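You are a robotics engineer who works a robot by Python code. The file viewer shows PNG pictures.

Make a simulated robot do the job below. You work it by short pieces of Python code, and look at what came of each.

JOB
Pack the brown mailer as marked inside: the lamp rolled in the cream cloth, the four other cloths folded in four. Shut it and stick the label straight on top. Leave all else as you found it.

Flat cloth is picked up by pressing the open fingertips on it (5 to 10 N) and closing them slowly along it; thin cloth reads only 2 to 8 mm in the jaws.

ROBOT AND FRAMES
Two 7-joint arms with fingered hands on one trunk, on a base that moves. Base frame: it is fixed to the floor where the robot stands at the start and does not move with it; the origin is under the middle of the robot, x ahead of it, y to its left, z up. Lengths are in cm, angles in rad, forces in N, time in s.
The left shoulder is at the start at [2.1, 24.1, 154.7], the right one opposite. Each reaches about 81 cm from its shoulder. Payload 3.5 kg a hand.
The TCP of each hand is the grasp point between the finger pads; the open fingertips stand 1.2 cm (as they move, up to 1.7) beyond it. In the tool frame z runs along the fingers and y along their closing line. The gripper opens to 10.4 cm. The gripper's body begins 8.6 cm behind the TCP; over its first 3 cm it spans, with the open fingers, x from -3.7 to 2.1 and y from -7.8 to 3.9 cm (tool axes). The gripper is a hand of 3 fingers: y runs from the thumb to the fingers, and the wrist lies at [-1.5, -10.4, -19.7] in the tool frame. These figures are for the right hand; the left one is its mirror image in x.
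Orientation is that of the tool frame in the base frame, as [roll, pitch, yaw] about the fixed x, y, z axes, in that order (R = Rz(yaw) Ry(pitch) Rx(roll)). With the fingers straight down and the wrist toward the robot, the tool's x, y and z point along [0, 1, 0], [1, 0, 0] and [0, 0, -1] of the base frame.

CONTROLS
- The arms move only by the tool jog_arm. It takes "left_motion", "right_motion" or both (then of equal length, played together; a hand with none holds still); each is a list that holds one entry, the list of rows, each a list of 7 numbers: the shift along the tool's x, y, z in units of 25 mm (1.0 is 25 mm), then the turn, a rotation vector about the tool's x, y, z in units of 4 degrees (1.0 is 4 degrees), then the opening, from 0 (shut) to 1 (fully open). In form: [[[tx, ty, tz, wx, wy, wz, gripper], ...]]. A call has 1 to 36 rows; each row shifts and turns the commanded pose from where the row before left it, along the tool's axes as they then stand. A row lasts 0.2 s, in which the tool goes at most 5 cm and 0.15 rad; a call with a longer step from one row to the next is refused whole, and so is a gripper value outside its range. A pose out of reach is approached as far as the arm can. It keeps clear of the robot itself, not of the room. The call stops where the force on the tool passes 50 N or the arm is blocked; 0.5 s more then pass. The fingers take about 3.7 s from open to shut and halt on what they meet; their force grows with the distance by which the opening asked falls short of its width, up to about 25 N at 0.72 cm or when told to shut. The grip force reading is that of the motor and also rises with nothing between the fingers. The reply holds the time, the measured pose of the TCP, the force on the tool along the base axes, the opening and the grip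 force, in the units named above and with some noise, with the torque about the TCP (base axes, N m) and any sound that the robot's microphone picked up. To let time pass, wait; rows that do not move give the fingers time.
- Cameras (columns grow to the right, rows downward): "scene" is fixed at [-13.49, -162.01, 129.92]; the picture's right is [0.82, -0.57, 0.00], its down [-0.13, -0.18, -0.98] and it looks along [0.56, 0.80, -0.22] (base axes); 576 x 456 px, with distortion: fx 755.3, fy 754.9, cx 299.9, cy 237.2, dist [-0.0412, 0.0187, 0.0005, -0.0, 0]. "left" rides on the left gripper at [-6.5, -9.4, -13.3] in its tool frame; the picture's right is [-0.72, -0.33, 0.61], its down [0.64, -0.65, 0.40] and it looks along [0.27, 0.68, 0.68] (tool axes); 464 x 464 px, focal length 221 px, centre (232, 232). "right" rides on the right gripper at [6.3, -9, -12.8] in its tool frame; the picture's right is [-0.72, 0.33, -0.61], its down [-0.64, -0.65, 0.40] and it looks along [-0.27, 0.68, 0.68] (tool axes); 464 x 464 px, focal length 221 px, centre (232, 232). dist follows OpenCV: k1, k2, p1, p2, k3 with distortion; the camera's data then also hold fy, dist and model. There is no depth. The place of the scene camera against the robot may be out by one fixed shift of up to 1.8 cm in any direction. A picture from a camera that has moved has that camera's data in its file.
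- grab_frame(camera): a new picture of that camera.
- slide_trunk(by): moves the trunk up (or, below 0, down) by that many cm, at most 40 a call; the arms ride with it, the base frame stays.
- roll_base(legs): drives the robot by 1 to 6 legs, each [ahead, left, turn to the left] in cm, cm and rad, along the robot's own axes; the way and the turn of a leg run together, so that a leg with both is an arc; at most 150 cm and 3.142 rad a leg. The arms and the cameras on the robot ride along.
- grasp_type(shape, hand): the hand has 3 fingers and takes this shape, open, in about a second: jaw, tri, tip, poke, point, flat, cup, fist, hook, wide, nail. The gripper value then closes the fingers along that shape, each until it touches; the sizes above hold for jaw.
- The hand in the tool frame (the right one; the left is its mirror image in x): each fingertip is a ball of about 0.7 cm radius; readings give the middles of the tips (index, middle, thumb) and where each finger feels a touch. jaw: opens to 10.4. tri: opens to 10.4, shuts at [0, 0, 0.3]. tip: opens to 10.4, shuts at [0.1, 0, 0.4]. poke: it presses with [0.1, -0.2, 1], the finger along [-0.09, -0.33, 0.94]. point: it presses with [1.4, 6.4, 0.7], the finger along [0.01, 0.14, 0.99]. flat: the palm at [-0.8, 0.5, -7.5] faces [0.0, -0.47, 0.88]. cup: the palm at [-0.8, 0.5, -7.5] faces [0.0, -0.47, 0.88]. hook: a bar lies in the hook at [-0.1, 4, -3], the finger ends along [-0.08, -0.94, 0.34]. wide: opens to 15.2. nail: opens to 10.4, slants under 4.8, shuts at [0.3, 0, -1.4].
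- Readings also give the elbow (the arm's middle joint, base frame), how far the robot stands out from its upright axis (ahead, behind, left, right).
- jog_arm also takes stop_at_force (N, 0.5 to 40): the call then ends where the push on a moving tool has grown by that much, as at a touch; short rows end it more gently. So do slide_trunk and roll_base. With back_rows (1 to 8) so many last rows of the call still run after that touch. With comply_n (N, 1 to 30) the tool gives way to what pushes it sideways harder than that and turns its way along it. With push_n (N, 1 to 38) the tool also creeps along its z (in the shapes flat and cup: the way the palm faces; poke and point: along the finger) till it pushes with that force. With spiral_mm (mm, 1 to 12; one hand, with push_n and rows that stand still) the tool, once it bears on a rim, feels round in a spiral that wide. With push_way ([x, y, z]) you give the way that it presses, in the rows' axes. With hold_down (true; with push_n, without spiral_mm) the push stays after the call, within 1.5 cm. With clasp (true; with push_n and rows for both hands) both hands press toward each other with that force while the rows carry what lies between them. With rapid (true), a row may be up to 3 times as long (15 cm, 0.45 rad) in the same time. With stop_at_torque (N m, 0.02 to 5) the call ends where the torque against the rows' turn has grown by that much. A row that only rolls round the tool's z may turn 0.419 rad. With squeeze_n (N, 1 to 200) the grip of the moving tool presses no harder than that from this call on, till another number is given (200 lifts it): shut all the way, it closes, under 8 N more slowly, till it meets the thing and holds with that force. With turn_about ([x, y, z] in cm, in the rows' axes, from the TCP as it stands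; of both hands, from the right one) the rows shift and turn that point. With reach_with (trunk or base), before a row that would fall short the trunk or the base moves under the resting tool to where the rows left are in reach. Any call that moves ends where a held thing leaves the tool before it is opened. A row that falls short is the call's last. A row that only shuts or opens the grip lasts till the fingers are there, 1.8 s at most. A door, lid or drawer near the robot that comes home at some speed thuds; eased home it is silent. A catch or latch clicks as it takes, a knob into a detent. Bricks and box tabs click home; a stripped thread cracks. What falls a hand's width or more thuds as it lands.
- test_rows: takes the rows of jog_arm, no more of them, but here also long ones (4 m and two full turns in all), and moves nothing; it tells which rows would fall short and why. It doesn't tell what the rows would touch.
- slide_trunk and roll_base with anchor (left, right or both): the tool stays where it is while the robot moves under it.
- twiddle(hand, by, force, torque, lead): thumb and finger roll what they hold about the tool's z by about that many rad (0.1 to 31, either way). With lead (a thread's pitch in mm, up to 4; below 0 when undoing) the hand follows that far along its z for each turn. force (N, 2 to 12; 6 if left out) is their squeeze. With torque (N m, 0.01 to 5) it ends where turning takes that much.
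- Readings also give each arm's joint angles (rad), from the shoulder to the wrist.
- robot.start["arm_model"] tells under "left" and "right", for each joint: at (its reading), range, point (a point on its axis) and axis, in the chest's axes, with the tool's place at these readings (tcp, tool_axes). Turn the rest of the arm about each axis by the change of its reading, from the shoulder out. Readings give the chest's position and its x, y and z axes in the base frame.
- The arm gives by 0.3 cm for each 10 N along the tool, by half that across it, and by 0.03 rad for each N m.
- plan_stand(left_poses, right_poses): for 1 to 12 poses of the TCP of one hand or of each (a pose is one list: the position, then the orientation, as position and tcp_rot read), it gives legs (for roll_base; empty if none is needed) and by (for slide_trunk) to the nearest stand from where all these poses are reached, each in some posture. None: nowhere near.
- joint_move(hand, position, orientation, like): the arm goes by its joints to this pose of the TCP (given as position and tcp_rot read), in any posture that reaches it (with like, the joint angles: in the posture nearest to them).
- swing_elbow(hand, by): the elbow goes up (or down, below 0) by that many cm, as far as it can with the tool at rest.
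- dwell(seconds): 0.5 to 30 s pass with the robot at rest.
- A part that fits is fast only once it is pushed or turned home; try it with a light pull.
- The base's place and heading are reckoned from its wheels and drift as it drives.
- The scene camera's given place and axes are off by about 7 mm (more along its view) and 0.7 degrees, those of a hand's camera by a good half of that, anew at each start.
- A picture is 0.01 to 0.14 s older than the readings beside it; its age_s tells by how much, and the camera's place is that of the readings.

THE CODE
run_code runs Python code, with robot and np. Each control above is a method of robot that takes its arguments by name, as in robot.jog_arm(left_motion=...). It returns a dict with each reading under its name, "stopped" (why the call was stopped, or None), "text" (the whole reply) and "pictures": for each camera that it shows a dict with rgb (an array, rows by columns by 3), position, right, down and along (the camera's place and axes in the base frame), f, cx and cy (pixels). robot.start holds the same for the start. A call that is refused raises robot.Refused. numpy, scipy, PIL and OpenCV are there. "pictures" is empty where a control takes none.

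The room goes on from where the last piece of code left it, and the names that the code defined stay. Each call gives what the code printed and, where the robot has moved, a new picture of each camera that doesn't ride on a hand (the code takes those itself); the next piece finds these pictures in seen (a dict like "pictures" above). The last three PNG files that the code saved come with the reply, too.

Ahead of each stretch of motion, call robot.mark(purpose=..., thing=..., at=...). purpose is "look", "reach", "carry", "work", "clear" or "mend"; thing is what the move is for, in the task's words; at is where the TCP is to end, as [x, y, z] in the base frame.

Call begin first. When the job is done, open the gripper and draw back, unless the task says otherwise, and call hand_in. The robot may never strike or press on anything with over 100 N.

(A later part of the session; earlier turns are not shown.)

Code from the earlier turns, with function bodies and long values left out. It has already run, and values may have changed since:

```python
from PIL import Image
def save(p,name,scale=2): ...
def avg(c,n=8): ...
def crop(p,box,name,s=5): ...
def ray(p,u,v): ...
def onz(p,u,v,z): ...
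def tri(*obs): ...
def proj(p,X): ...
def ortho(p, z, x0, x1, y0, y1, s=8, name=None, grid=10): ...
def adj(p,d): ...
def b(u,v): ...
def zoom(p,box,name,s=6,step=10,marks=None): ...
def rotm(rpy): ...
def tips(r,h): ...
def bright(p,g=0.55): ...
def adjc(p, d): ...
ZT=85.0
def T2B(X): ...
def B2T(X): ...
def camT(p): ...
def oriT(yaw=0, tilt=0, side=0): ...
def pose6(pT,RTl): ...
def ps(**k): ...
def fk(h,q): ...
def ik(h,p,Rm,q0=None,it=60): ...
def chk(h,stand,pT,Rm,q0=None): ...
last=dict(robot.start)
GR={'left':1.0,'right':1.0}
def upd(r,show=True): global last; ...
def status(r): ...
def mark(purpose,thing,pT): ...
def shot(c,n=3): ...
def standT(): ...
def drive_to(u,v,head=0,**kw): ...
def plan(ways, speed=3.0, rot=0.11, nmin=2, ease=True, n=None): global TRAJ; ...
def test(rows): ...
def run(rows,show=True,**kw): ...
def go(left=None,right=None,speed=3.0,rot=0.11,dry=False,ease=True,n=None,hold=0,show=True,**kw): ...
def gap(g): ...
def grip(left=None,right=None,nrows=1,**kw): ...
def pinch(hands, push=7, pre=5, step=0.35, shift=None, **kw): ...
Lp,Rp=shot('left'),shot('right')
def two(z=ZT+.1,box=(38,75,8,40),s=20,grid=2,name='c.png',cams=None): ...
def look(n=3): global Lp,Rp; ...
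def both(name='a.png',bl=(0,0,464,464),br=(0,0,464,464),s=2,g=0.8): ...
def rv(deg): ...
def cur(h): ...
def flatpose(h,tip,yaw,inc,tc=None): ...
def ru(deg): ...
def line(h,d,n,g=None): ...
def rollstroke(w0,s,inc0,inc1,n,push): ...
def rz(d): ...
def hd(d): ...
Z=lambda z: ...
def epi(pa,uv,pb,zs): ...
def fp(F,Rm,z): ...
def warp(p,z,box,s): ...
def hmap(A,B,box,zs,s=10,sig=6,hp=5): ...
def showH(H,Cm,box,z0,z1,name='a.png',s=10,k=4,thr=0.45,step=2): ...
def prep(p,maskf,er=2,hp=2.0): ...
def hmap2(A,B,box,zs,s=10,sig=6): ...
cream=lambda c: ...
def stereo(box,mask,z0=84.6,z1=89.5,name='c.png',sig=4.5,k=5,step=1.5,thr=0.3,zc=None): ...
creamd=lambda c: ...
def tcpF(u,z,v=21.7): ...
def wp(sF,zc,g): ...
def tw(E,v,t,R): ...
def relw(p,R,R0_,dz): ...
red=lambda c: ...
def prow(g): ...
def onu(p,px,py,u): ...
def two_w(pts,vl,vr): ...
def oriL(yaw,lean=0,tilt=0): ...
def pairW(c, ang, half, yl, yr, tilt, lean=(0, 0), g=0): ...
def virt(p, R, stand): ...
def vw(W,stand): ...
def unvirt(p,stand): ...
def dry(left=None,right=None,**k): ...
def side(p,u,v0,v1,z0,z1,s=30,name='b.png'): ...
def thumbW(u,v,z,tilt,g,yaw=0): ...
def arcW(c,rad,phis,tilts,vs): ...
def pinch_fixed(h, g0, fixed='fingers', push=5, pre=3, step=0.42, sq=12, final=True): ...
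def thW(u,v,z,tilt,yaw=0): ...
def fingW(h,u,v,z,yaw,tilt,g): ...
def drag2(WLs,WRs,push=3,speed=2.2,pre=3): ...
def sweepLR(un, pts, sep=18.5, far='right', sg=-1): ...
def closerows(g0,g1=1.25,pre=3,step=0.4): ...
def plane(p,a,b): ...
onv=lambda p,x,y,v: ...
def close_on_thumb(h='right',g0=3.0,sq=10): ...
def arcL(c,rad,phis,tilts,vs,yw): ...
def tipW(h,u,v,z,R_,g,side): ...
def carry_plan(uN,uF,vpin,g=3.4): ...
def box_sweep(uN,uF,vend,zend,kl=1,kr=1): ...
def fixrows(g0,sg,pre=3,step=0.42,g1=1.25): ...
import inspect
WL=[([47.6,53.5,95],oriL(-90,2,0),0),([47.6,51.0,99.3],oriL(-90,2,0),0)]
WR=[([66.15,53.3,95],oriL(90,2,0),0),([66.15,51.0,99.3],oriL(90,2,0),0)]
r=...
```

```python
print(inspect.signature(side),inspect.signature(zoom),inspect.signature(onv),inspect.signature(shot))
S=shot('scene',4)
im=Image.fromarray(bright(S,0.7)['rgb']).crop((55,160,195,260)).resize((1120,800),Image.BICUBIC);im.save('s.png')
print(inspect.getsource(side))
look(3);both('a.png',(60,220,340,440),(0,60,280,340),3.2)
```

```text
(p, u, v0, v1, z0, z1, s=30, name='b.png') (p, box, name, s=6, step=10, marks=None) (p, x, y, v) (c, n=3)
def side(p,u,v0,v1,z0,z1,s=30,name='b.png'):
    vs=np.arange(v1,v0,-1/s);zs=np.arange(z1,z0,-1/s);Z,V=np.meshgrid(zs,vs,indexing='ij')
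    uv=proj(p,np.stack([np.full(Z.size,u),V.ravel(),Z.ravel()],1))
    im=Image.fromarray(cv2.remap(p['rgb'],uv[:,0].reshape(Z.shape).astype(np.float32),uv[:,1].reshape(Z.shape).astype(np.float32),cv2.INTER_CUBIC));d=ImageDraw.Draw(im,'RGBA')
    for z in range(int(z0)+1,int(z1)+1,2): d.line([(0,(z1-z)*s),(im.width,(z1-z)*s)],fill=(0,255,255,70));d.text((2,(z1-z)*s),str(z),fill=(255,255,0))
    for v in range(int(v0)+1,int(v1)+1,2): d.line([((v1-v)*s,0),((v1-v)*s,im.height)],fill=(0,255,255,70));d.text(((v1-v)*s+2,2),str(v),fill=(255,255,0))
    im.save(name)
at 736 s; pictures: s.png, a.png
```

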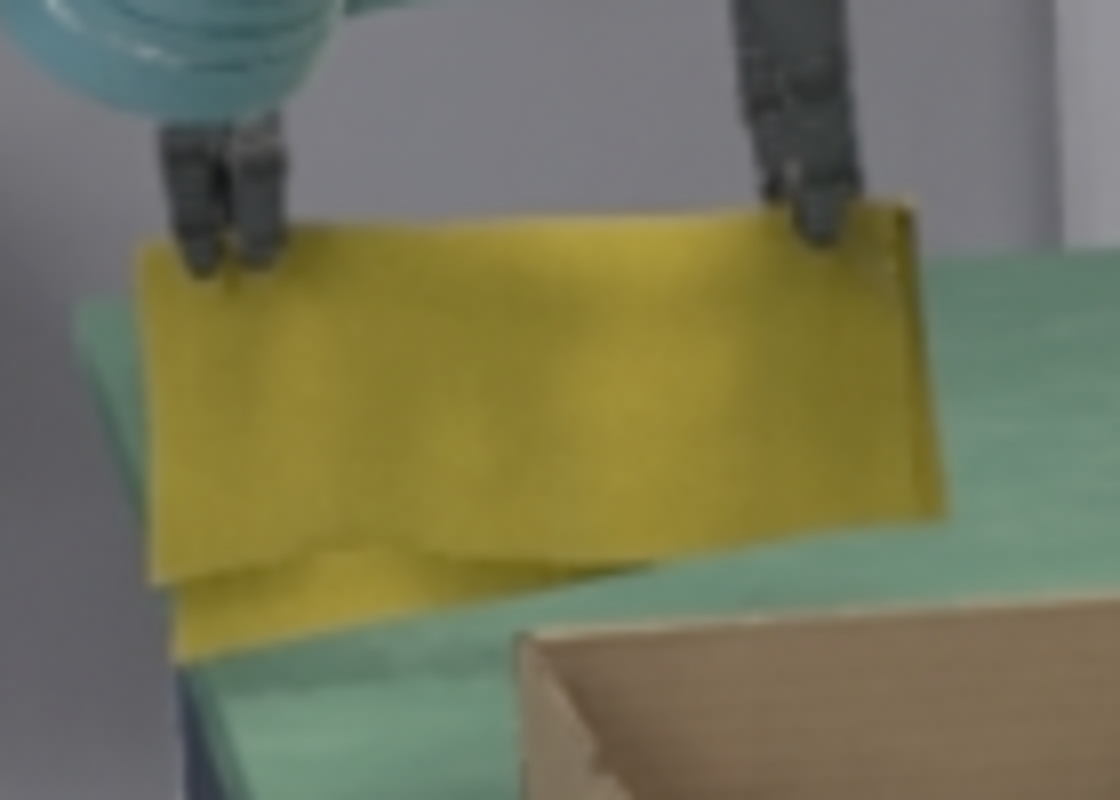

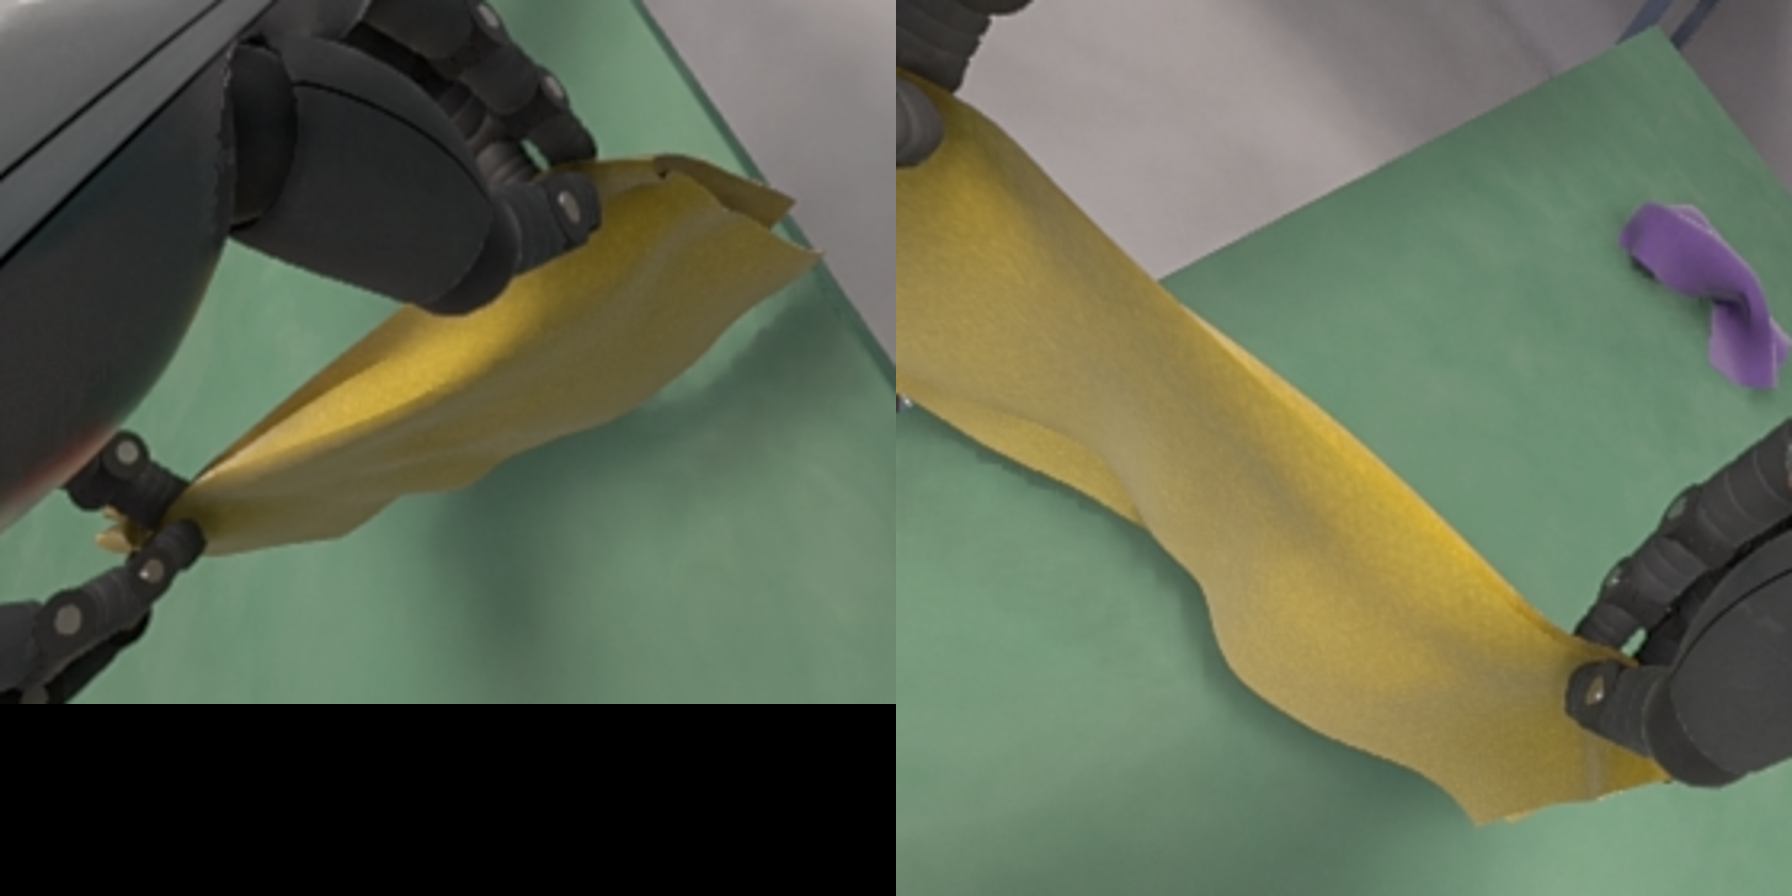

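```python
wl,wr=sweepLR(42.0,[(0,29.2,97.2,3),(0,24.3,94.2,8),(0,18.8,90.4,14),(0,14.2,87.3,18)],sep=18.55)
print(dry(wl,wr))
mark('work','yellow cloth',wr[-1][0])
r=go(left=wl,right=wr,speed=1.9)
look(3);both('a.png');two(ZT+.3,(34,70,4,34),20,2,'c.png')
```

```text
OK
t 738.9 stopped: None
  left [41.99 14.2  87.27] z [ 0.03  0.3  -0.95] y [ 0.01 -0.95 -0.3 ] F [1.6 0.9 0.1] gap 0.96 gf 10.1 elb [ 38.  45. 113.]
  right [60.51 14.16 87.25] z [ 0.03  0.31 -0.95] y [-0.01  0.95  0.31] F [ 0.9 -0.5 -0.4] gap 0.74 gf 9.7 elb [ 34.  -3. 108.]
  > left joints allow a turn about the tool's z of: [0.0, -0.524]
  > right joints allow a turn about the tool's z of: [2.269, -0.524]
at 739 s; pictures: scene, a.png, c.png
```

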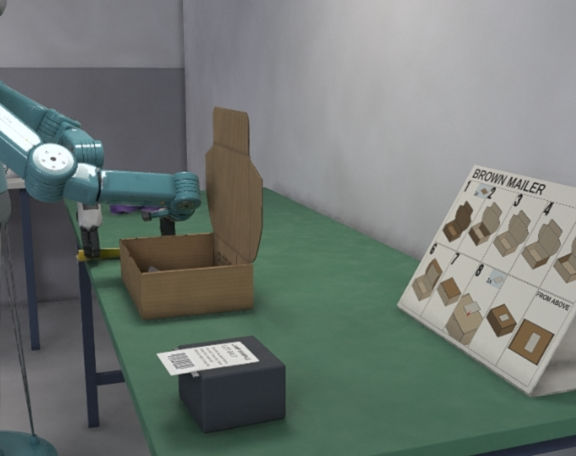

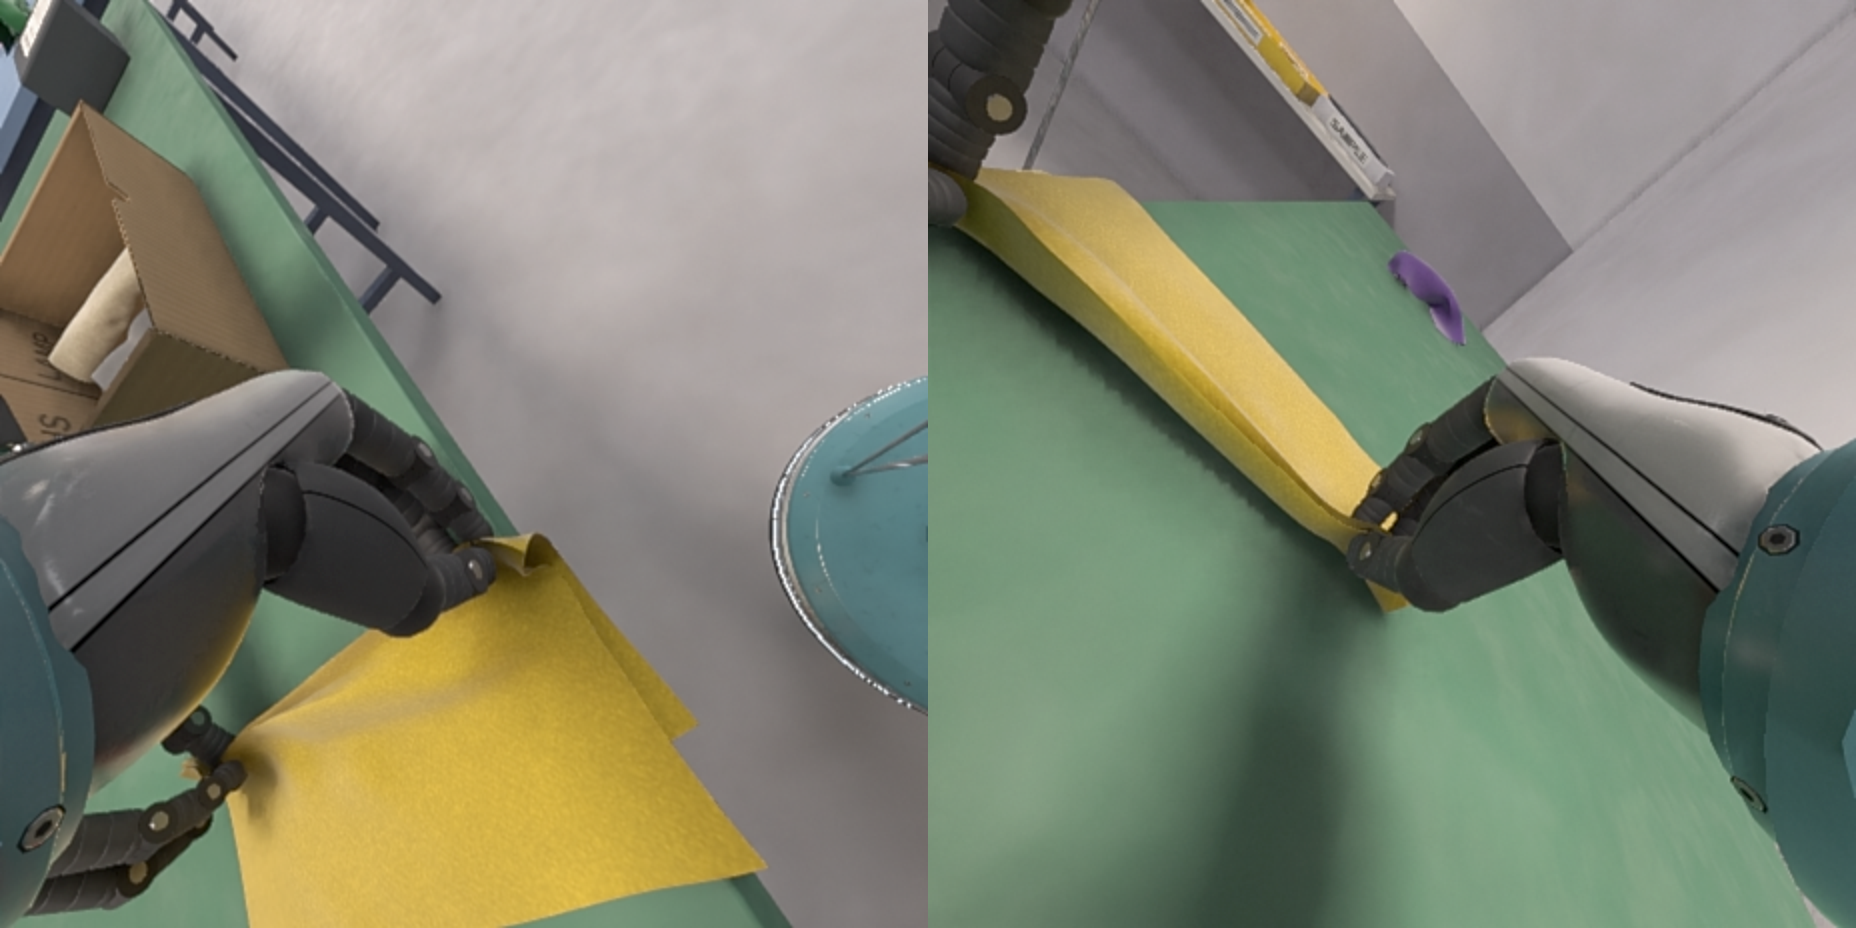

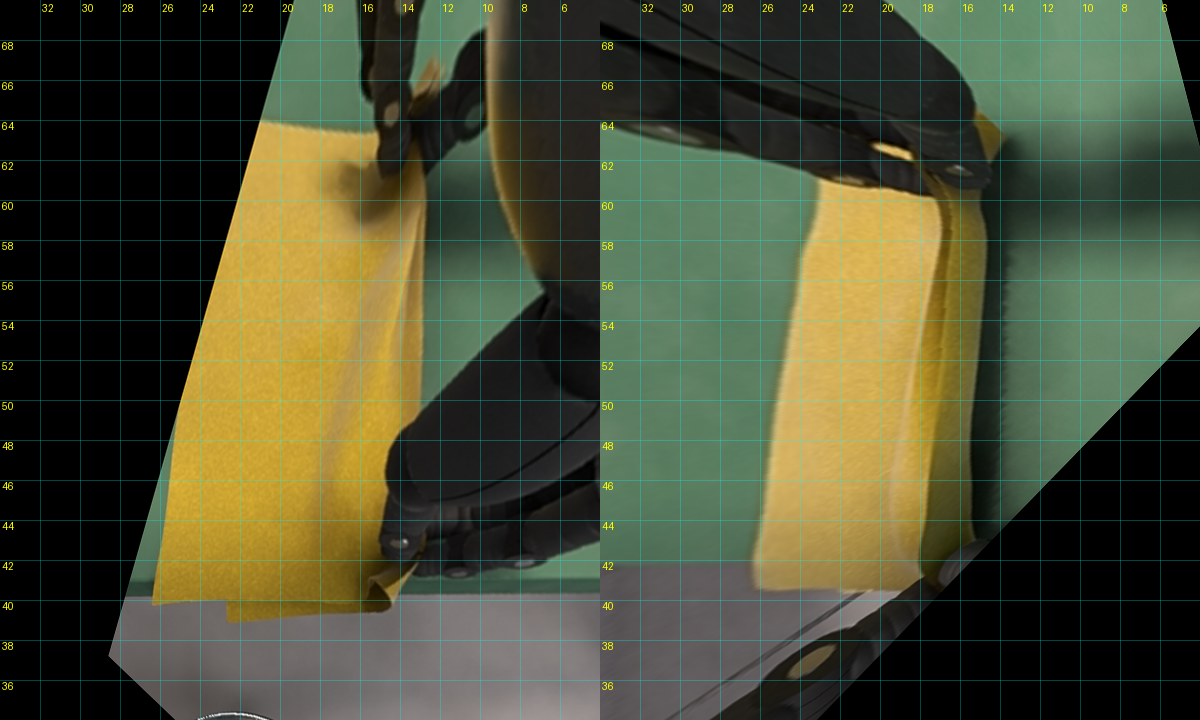

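```python
Rl=oriL(-90,2,-18)
W1=[([42.0,13.6,87.3],Rl,gap(2.6)),([42.3,14.0,89.6],Rl,gap(2.6)),]
f=fingW('left',43.6,19.0,88.3,-90,-14,2.6);f2=fingW('left',43.6,19.0,86.25,-90,-14,2.6)
W1+=[f,f2]
print(dry(W1))
mark('work','yellow cloth',f2[0])
r=go(left=W1,speed=1.6)
look(3);two(ZT+.3,(34,70,4,34),20,2,'c.png');print([B2T(x).round(2) for x in tips(last,'left')])
```

```text
left hand would fall short: row 2 (row 2: joint 2 at its end (1 is at the shoulder); short by 0.3 cm and 0.0 rad; another posture of the arm reaches the last pose; with reach_with the robot looks for a place from which the rows are in reach)
left 
t 742.5 stopped: None
  left [43.39 21.34 87.09] z [-0.    0.24 -0.97] y [ 0.   -0.97 -0.24] F [1.1 0.3 0.5] gap 2.54 gf 0.1 elb [ 40.  54. 111.]
  right [60.52 14.17 87.25] z [ 0.03  0.31 -0.95] y [-0.01  0.95  0.31] F [ 0.9 -0.3 -0.5] gap 0.74 gf 10.2 elb [ 34.  -3. 108.]
  > left joints allow a turn about the tool's z of: [0.873, -1.396]
[array([42.76, 19.55, 86.29]), array([44.51, 19.52, 86.18]), array([43.44, 23.47, 87.26])]
at 743 s; pictures: scene, c.png
```

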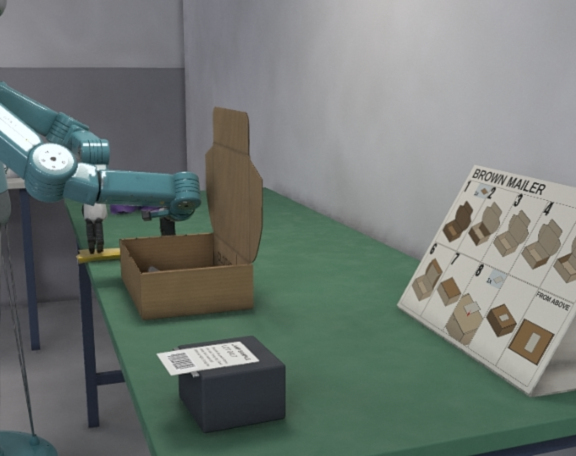

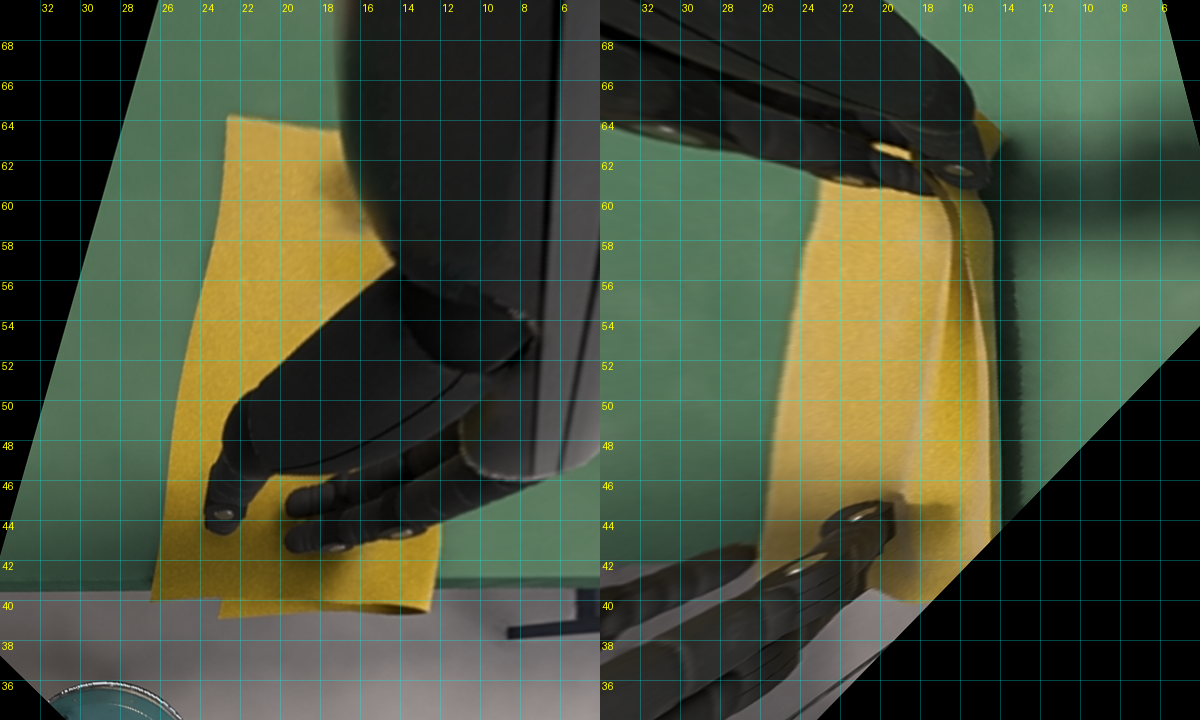

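```python
p,R=cur('left')
mark('work','yellow cloth',p+[0,-3.2,0])
r=drag2([(list(p+[0,-1.8,-0.05]),R,GR['left'])],None,push=1.5,speed=0.6,pre=2)
look(3);two(ZT+.3,(34,70,4,34),20,2,'c.png');print([B2T(x).round(2) for x in tips(last,'left')])
```

```text
t 744.5 stopped: None
  left [43.33 19.59 86.66] z [-0.    0.24 -0.97] y [ 0.   -0.97 -0.24] F [1.6 1.  1.7] gap 2.55 gf 0.0 elb [ 40.  52. 111.]
  right [60.52 14.17 87.25] z [ 0.03  0.31 -0.95] y [-0.01  0.95  0.31] F [ 1.2 -0.5 -0.4] gap 0.74 gf 9.8 elb [ 34.  -3. 108.]
  > left joints allow a turn about the tool's z of: [0.698, -1.222]
[array([42.69, 17.97, 85.83]), array([44.45, 17.77, 85.75]), array([43.38, 21.72, 86.83])]
at 745 s; pictures: scene, c.png
```

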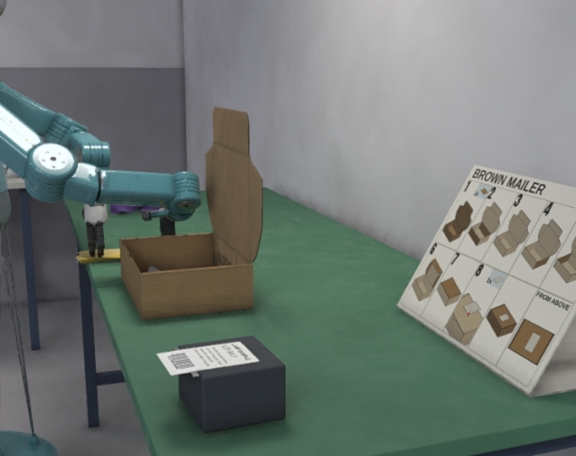

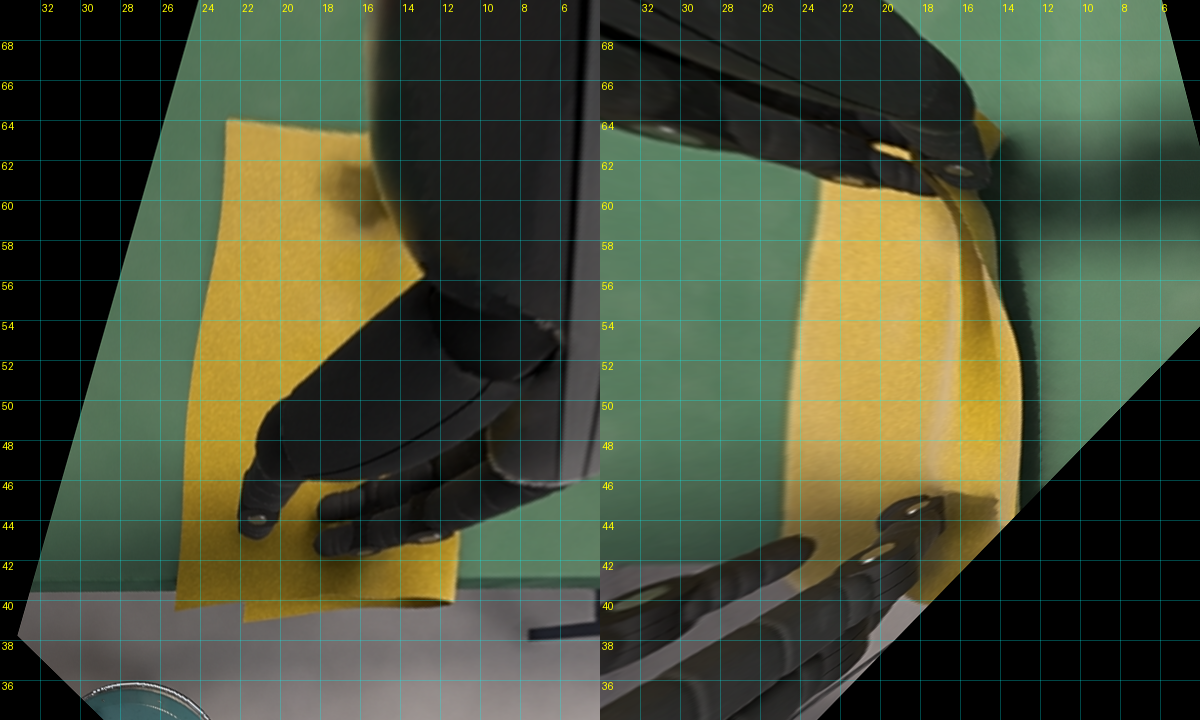

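```python
W1=[fingW('left',43.6,18.6,87.2,-90,-14,2.6),fingW('left',43.9,23.2,87.4,-90,-14,2.6),fingW('left',44.0,24.0,85.85,-90,-14,2.6)]
mark('mend','yellow cloth',W1[-1][0])
r=go(left=W1,speed=1.5)
print([B2T(x).round(2) for x in tips(last,'left')])
p,R=cur('left')
r=drag2([(list(p+[0,-2.7,0]),R,GR['left'])],None,push=2,speed=0.6,pre=3)
look(3);two(ZT+.3,(34,70,4,34),20,2,'c.png');print([B2T(x).round(2) for x in tips(last,'left')])
```

```text
t 746.6 stopped: None
  left [43.78 25.9  86.68] z [-0.    0.24 -0.97] y [-0.   -0.97 -0.24] F [ 0.9 -0.2  1.9] gap 2.54 gf 0.1 elb [ 40.  59. 111.]
  right [60.51 14.16 87.26] z [ 0.03  0.31 -0.95] y [-0.01  0.95  0.31] F [ 1.1 -0.7 -0.4] gap 0.72 gf 10.8 elb [ 34.  -3. 108.]
  > left joints allow a turn about the tool's z of: [1.047, -1.92]
[array([43.18, 24.14, 85.8 ]), array([44.88, 24.08, 85.77]), array([43.84, 28.04, 86.85])]
t 749.1 stopped: None
  left [43.83 23.23 86.34] z [-0.    0.24 -0.97] y [-0.   -0.97 -0.24] F [1.3 1.5 4.9] gap 2.61 gf 0.1 elb [ 40.  56. 111.]
  right [60.51 14.17 87.26] z [ 0.03  0.31 -0.95] y [-0.01  0.95  0.31] F [ 1.2 -0.5 -0.4] gap 0.72 gf 10.5 elb [ 34.  -3. 108.]
  > left joints allow a turn about the tool's z of: [0.873, -1.571]
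[array([43.23, 21.46, 85.71]), array([44.9 , 21.37, 85.85]), array([43.89, 25.36, 86.76])]
at 749 s; pictures: scene, c.png
```

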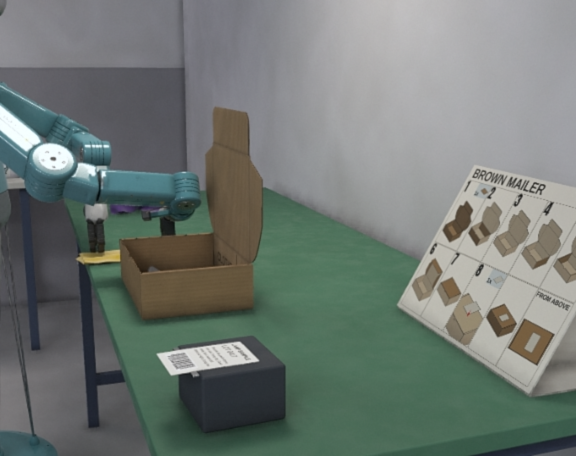

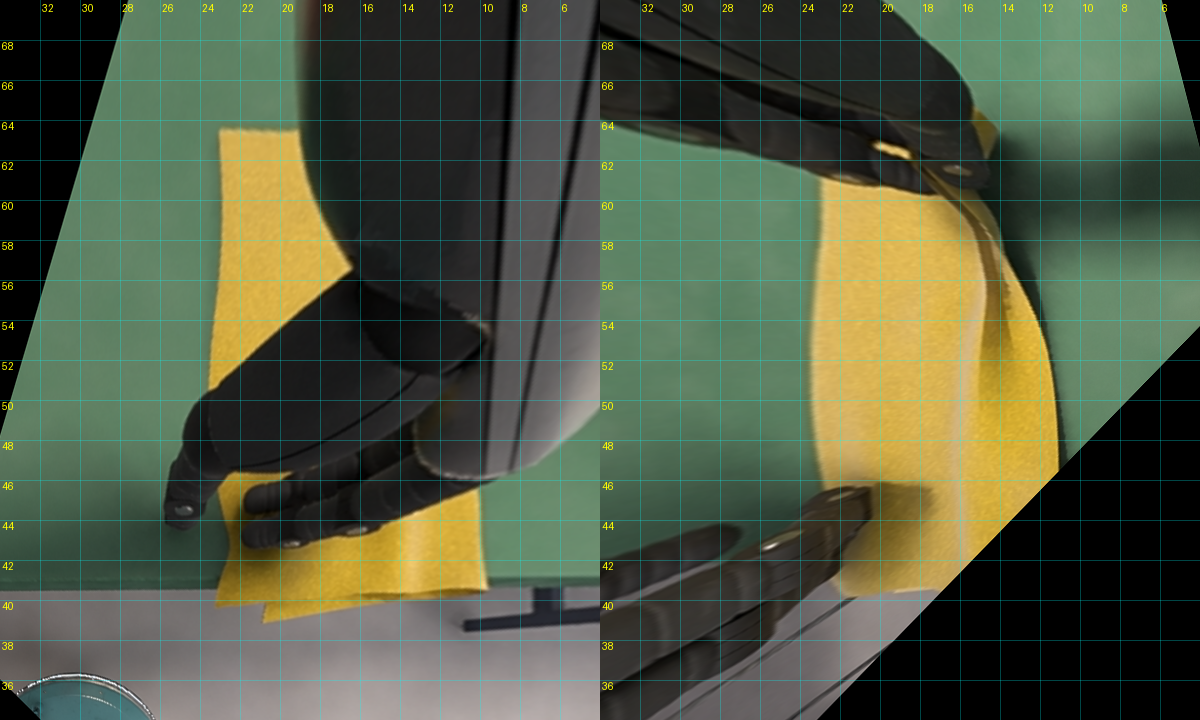

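```python
mark('clear','yellow cloth',[60.4,13.5,89.5])
r=go(right=[([60.5,13.4,87.3],oriL(90,2,18),gap(3.0))],speed=1.0,hold=1)
Rl=oriL(-90,3,0)
WL=[([43.9,23.6,89.5],oriL(-90,2,-12),gap(3.5)),([47,28,93.5],oriL(-90,3,-4),gap(6)),([51,29,94],Rl,gap(8.3)),([52.5,24,92.5],Rl,gap(8.3)),([53.5,18.5,91],Rl,gap(8.3))]
WR=[([60.2,13.6,92],oriL(88,2,14),gap(3.2)),([55,11.8,94],oriT(55,24),gap(4)),([43,13,92.5],oriT(24,38),gap(4.6)),([36,15.5,89.5],oriT(16,50),gap(4.6)),([34.3,17.3,86],oriT(15,60),gap(4.6))]
print(dry(WL,WR))
look(2);two(ZT+.3,(34,70,4,34),20,2,'c.png')
```

```text
t 751.0 stopped: None
  left [43.8  23.21 86.33] z [-0.    0.24 -0.97] y [-0.   -0.97 -0.24] F [1.2 1.7 6.5] gap 2.59 gf 0.1 elb [ 40.  56. 111.]
  right [60.52 13.48 87.34] z [ 0.04  0.31 -0.95] y [-0.01  0.95  0.31] F [ 0.3 -0.4 -0.7] gap 2.92 gf 0.0 elb [ 34.  -3. 108.]
  > right joints allow a turn about the tool's z of: [4.363, -0.524]
OK
at 751 s; pictures: scene, c.png
```

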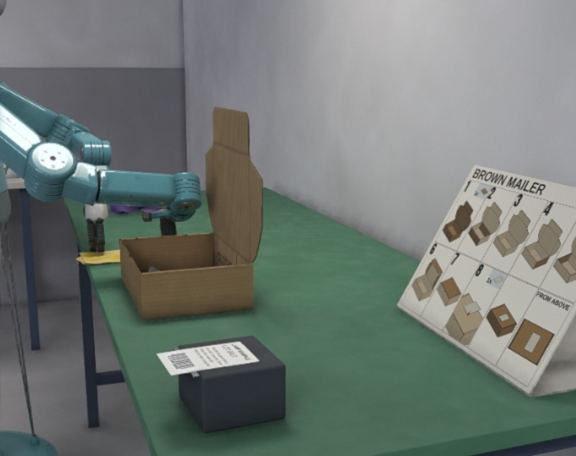

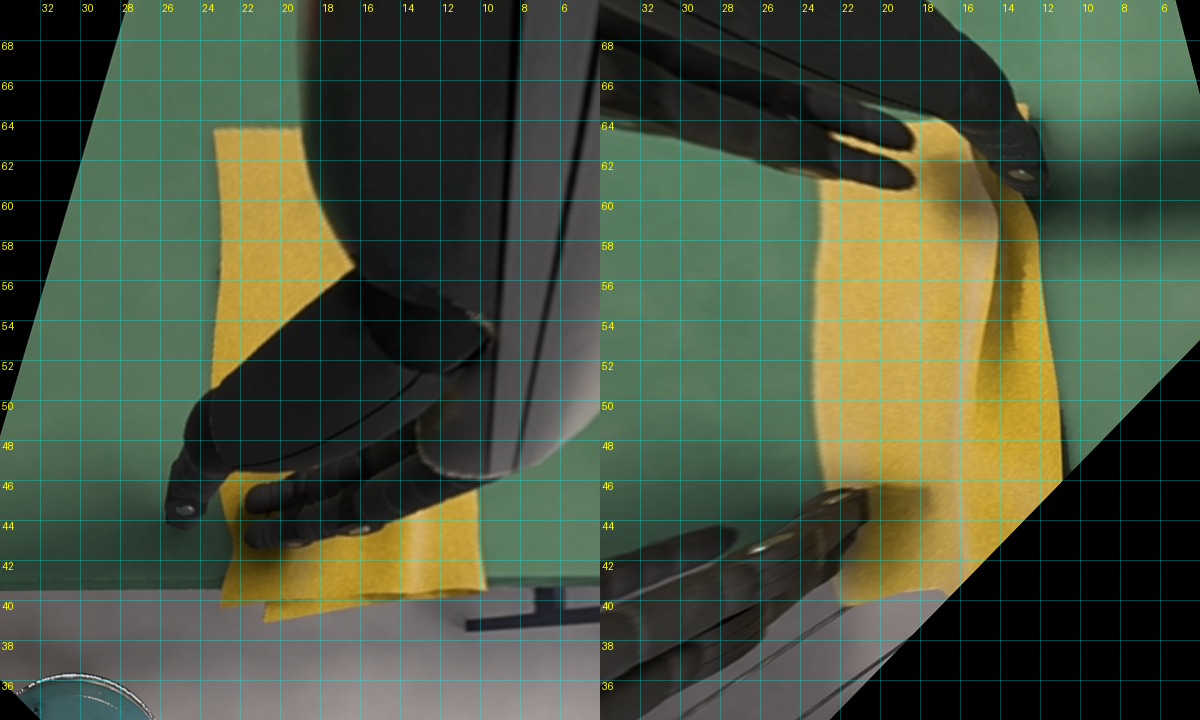

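```python
mark('reach','yellow cloth',WR[-1][0])
r=go(left=WL,right=WR,speed=3.0)
look(3);both('a.png');two(ZT+.3,(34,70,4,34),20,2,'c.png')
```

```text
t 755.3 stopped: None
  left [53.46 18.58 91.14] z [ 0.06  0.01 -1.  ] y [ 0.   -1.   -0.01] F [ 0.5 -0.1  0. ] gap 8.41 gf 0.1 elb [ 42.  54. 114.]
  right [34.33 17.2  86.09] z [ 0.84  0.22 -0.5 ] y [0.48 0.13 0.87] F [-0.1  0.6  0. ] gap 4.5 gf 0.2 elb [ -4.  -1. 106.]
  > left joints allow a turn about the tool's z of: [0.524, -1.745]
  > right joints allow a turn about the tool's z of: [1.396, -2.618]
at 755 s; pictures: scene, a.png, c.png
```

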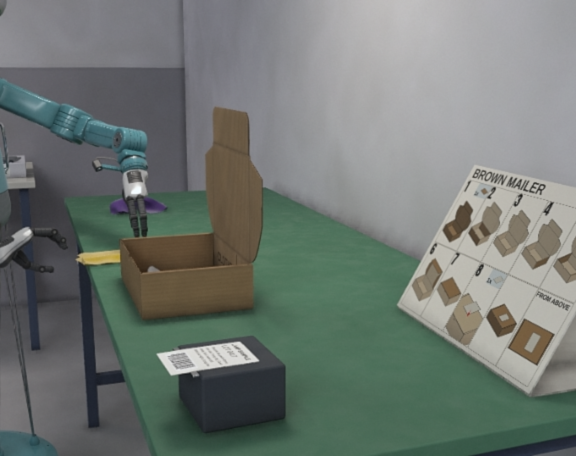

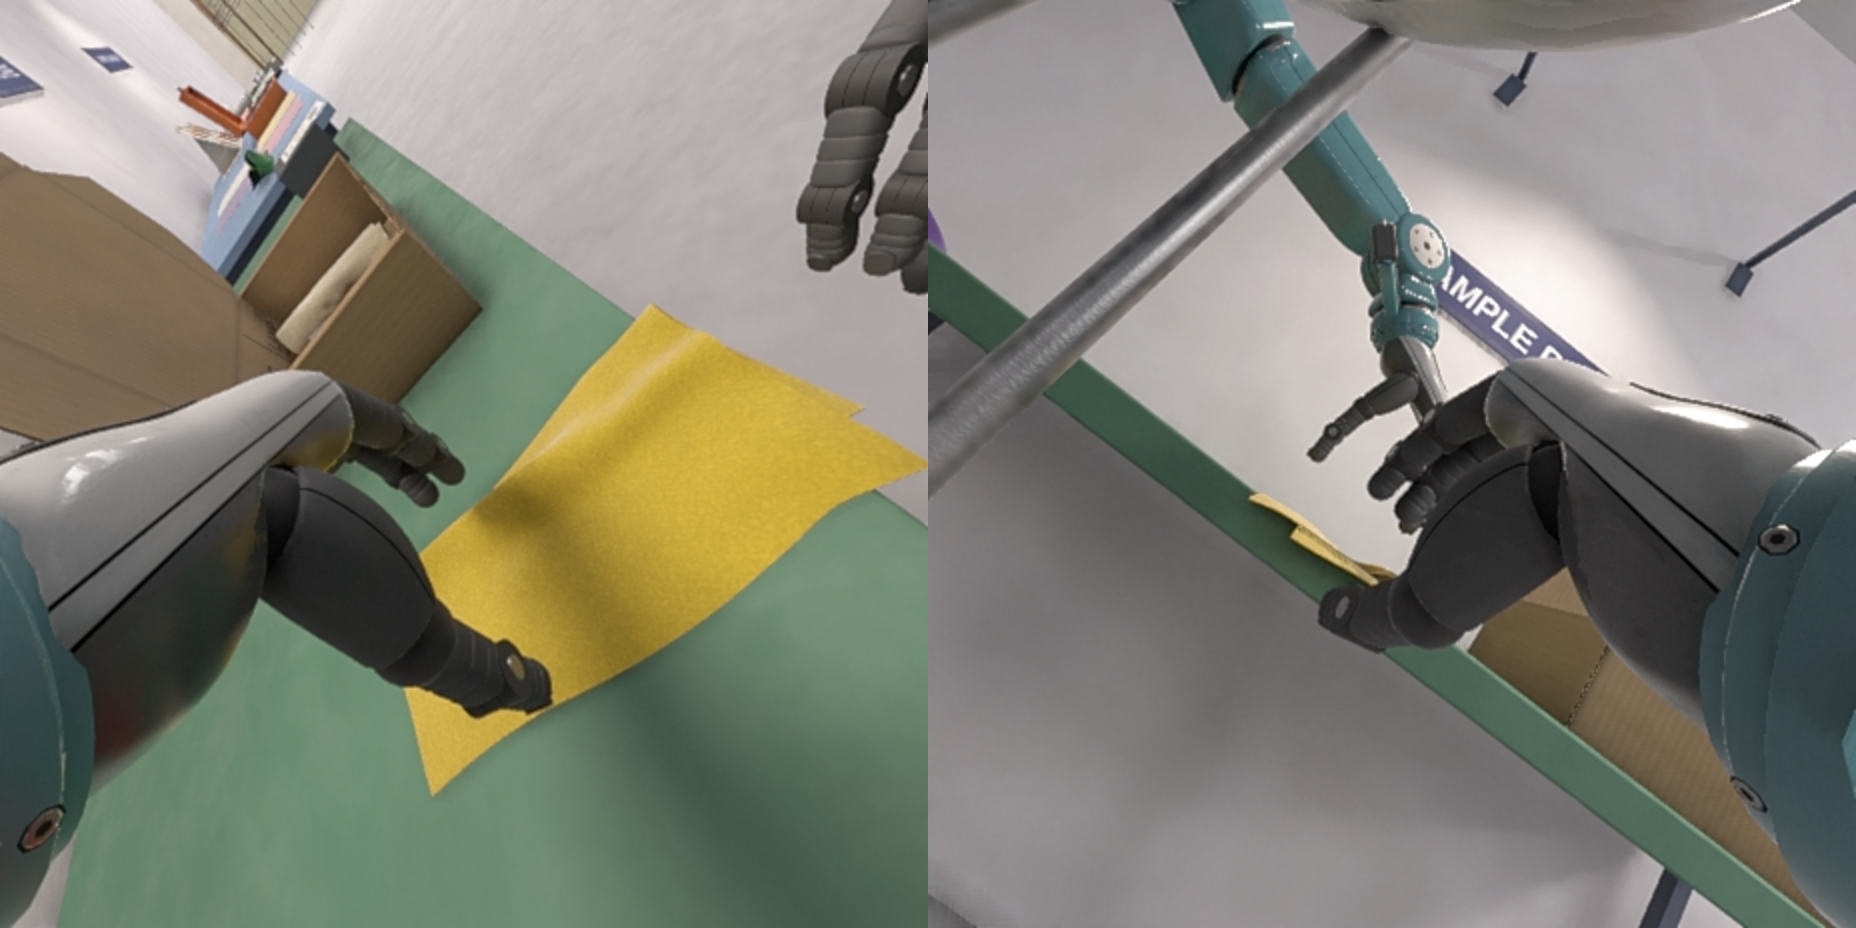

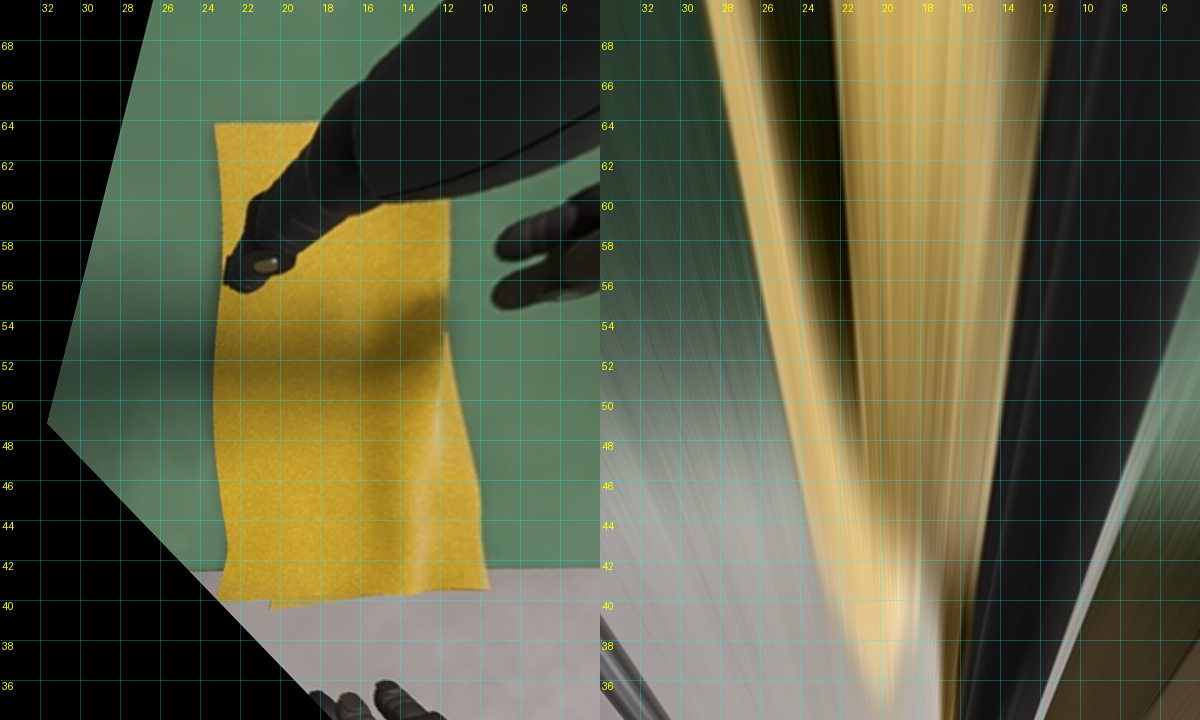

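```python
Rl=oriL(-90,3,0)
mark('work','yellow cloth',[53.2,17.4,86.1])
r=go(left=[([54.2,17.4,88.2],Rl,gap(7.4)),([54.3,17.4,86.35],Rl,gap(7.4))],speed=1.5)
p,R=cur('left')
r=drag2([([53.1,17.4,p[2]],R,GR['left'])],None,push=3.5,speed=0.6,pre=3)
look(3);both('a.png');two(ZT+.3,(34,70,4,34),20,2,'c.png',cams=(Lp,))
```

```text
t 756.7 stopped: None
  left [54.23 17.38 86.36] z [ 0.05  0.   -1.  ] y [ 0. -1. -0.] F [ 0.8  0.  -0.5] gap 7.57 gf 0.1 elb [ 40.  51. 112.]
  right [34.32 17.17 86.08] z [ 0.84  0.22 -0.5 ] y [0.48 0.13 0.87] F [0.2 0.4 0.1] gap 4.5 gf 0.0 elb [ -4.  -1. 106.]
  > left joints allow a turn about the tool's z of: [0.175, -1.571]
t 758.6 stopped: None
  left [53.23 17.29 86.01] z [ 0.05 -0.   -1.  ] y [ 0. -1.  0.] F [ 1. -0.  4.] gap 7.57 gf 0.1 elb [ 40.  51. 112.]
  right [34.32 17.19 86.08] z [ 0.84  0.22 -0.5 ] y [0.48 0.13 0.87] F [ 0.3  0.5 -0.1] gap 4.5 gf 0.1 elb [ -4.  -1. 106.]
  > left joints allow a turn about the tool's z of: [0.349, -1.396]
at 759 s; pictures: scene, a.png, c.png
```

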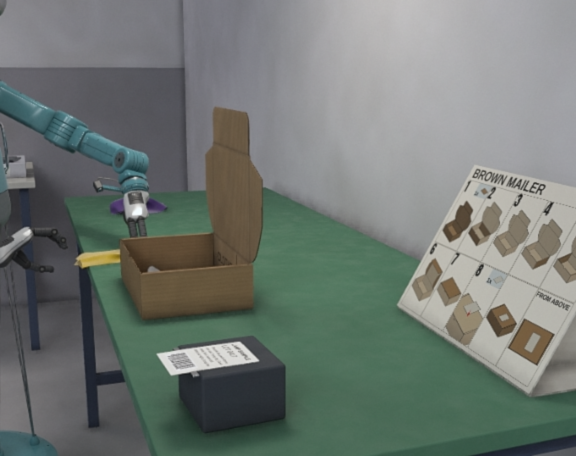

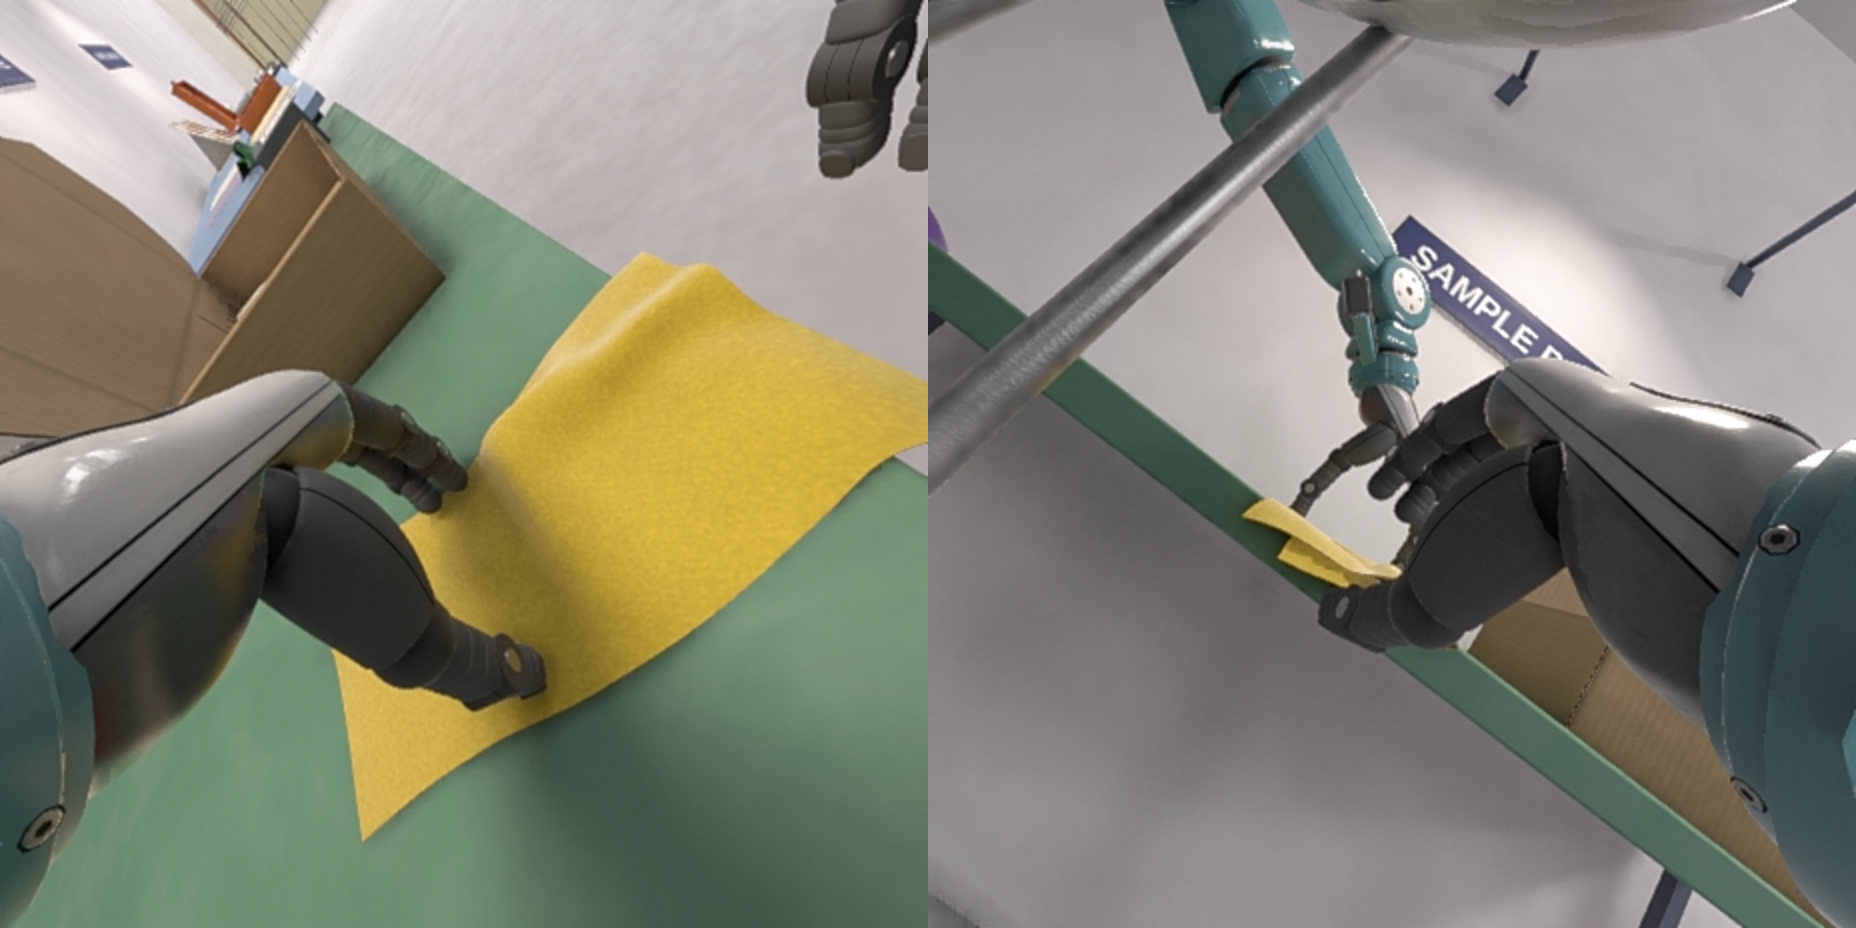

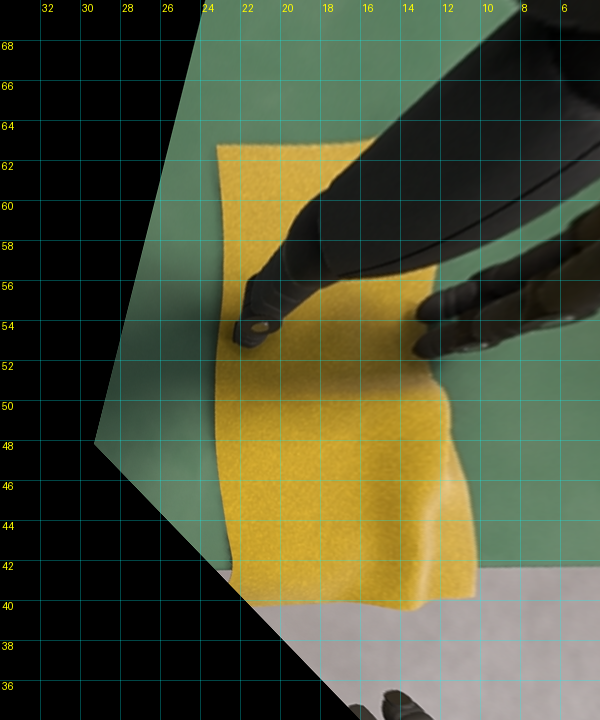

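```python
v=17.2
W=[thumbW(37.5,v,82.4,68,4.6,15),thumbW(40.2,v,82.8,68,4.6,15),thumbW(40.25,v,84.4,64,4.0,15),thumbW(40.7,v,85.65,55,3.0,15)]
print(dry(None,W))
mark('reach','yellow cloth',W[-1][0])
r=go(right=W,speed=1.3,stop_at_force=8)
look(3);both('a.png',(184,0,464,280),(100,160,380,440),3.2)
```

```text
OK
t 762.9 stopped: None
  left [53.15 17.29 86.01] z [ 0.05 -0.   -1.  ] y [ 0. -1.  0.] F [ 1.1 -0.4  4.4] gap 6.85 gf 0.9 elb [ 40.  51. 112.]
  right [41.58 17.47 87.63] z [ 0.79  0.21 -0.58] y [0.56 0.15 0.81] F [-3.4 -0.1 -1.6] gap 3.15 gf 0.0 elb [ -2.   1. 104.]
  > right_touch: [-, -, [-0.53, -2.41, 1.16]]
  > right joints allow a turn about the tool's z of: [0.873, -1.571]
at 763 s; pictures: scene, a.png
```

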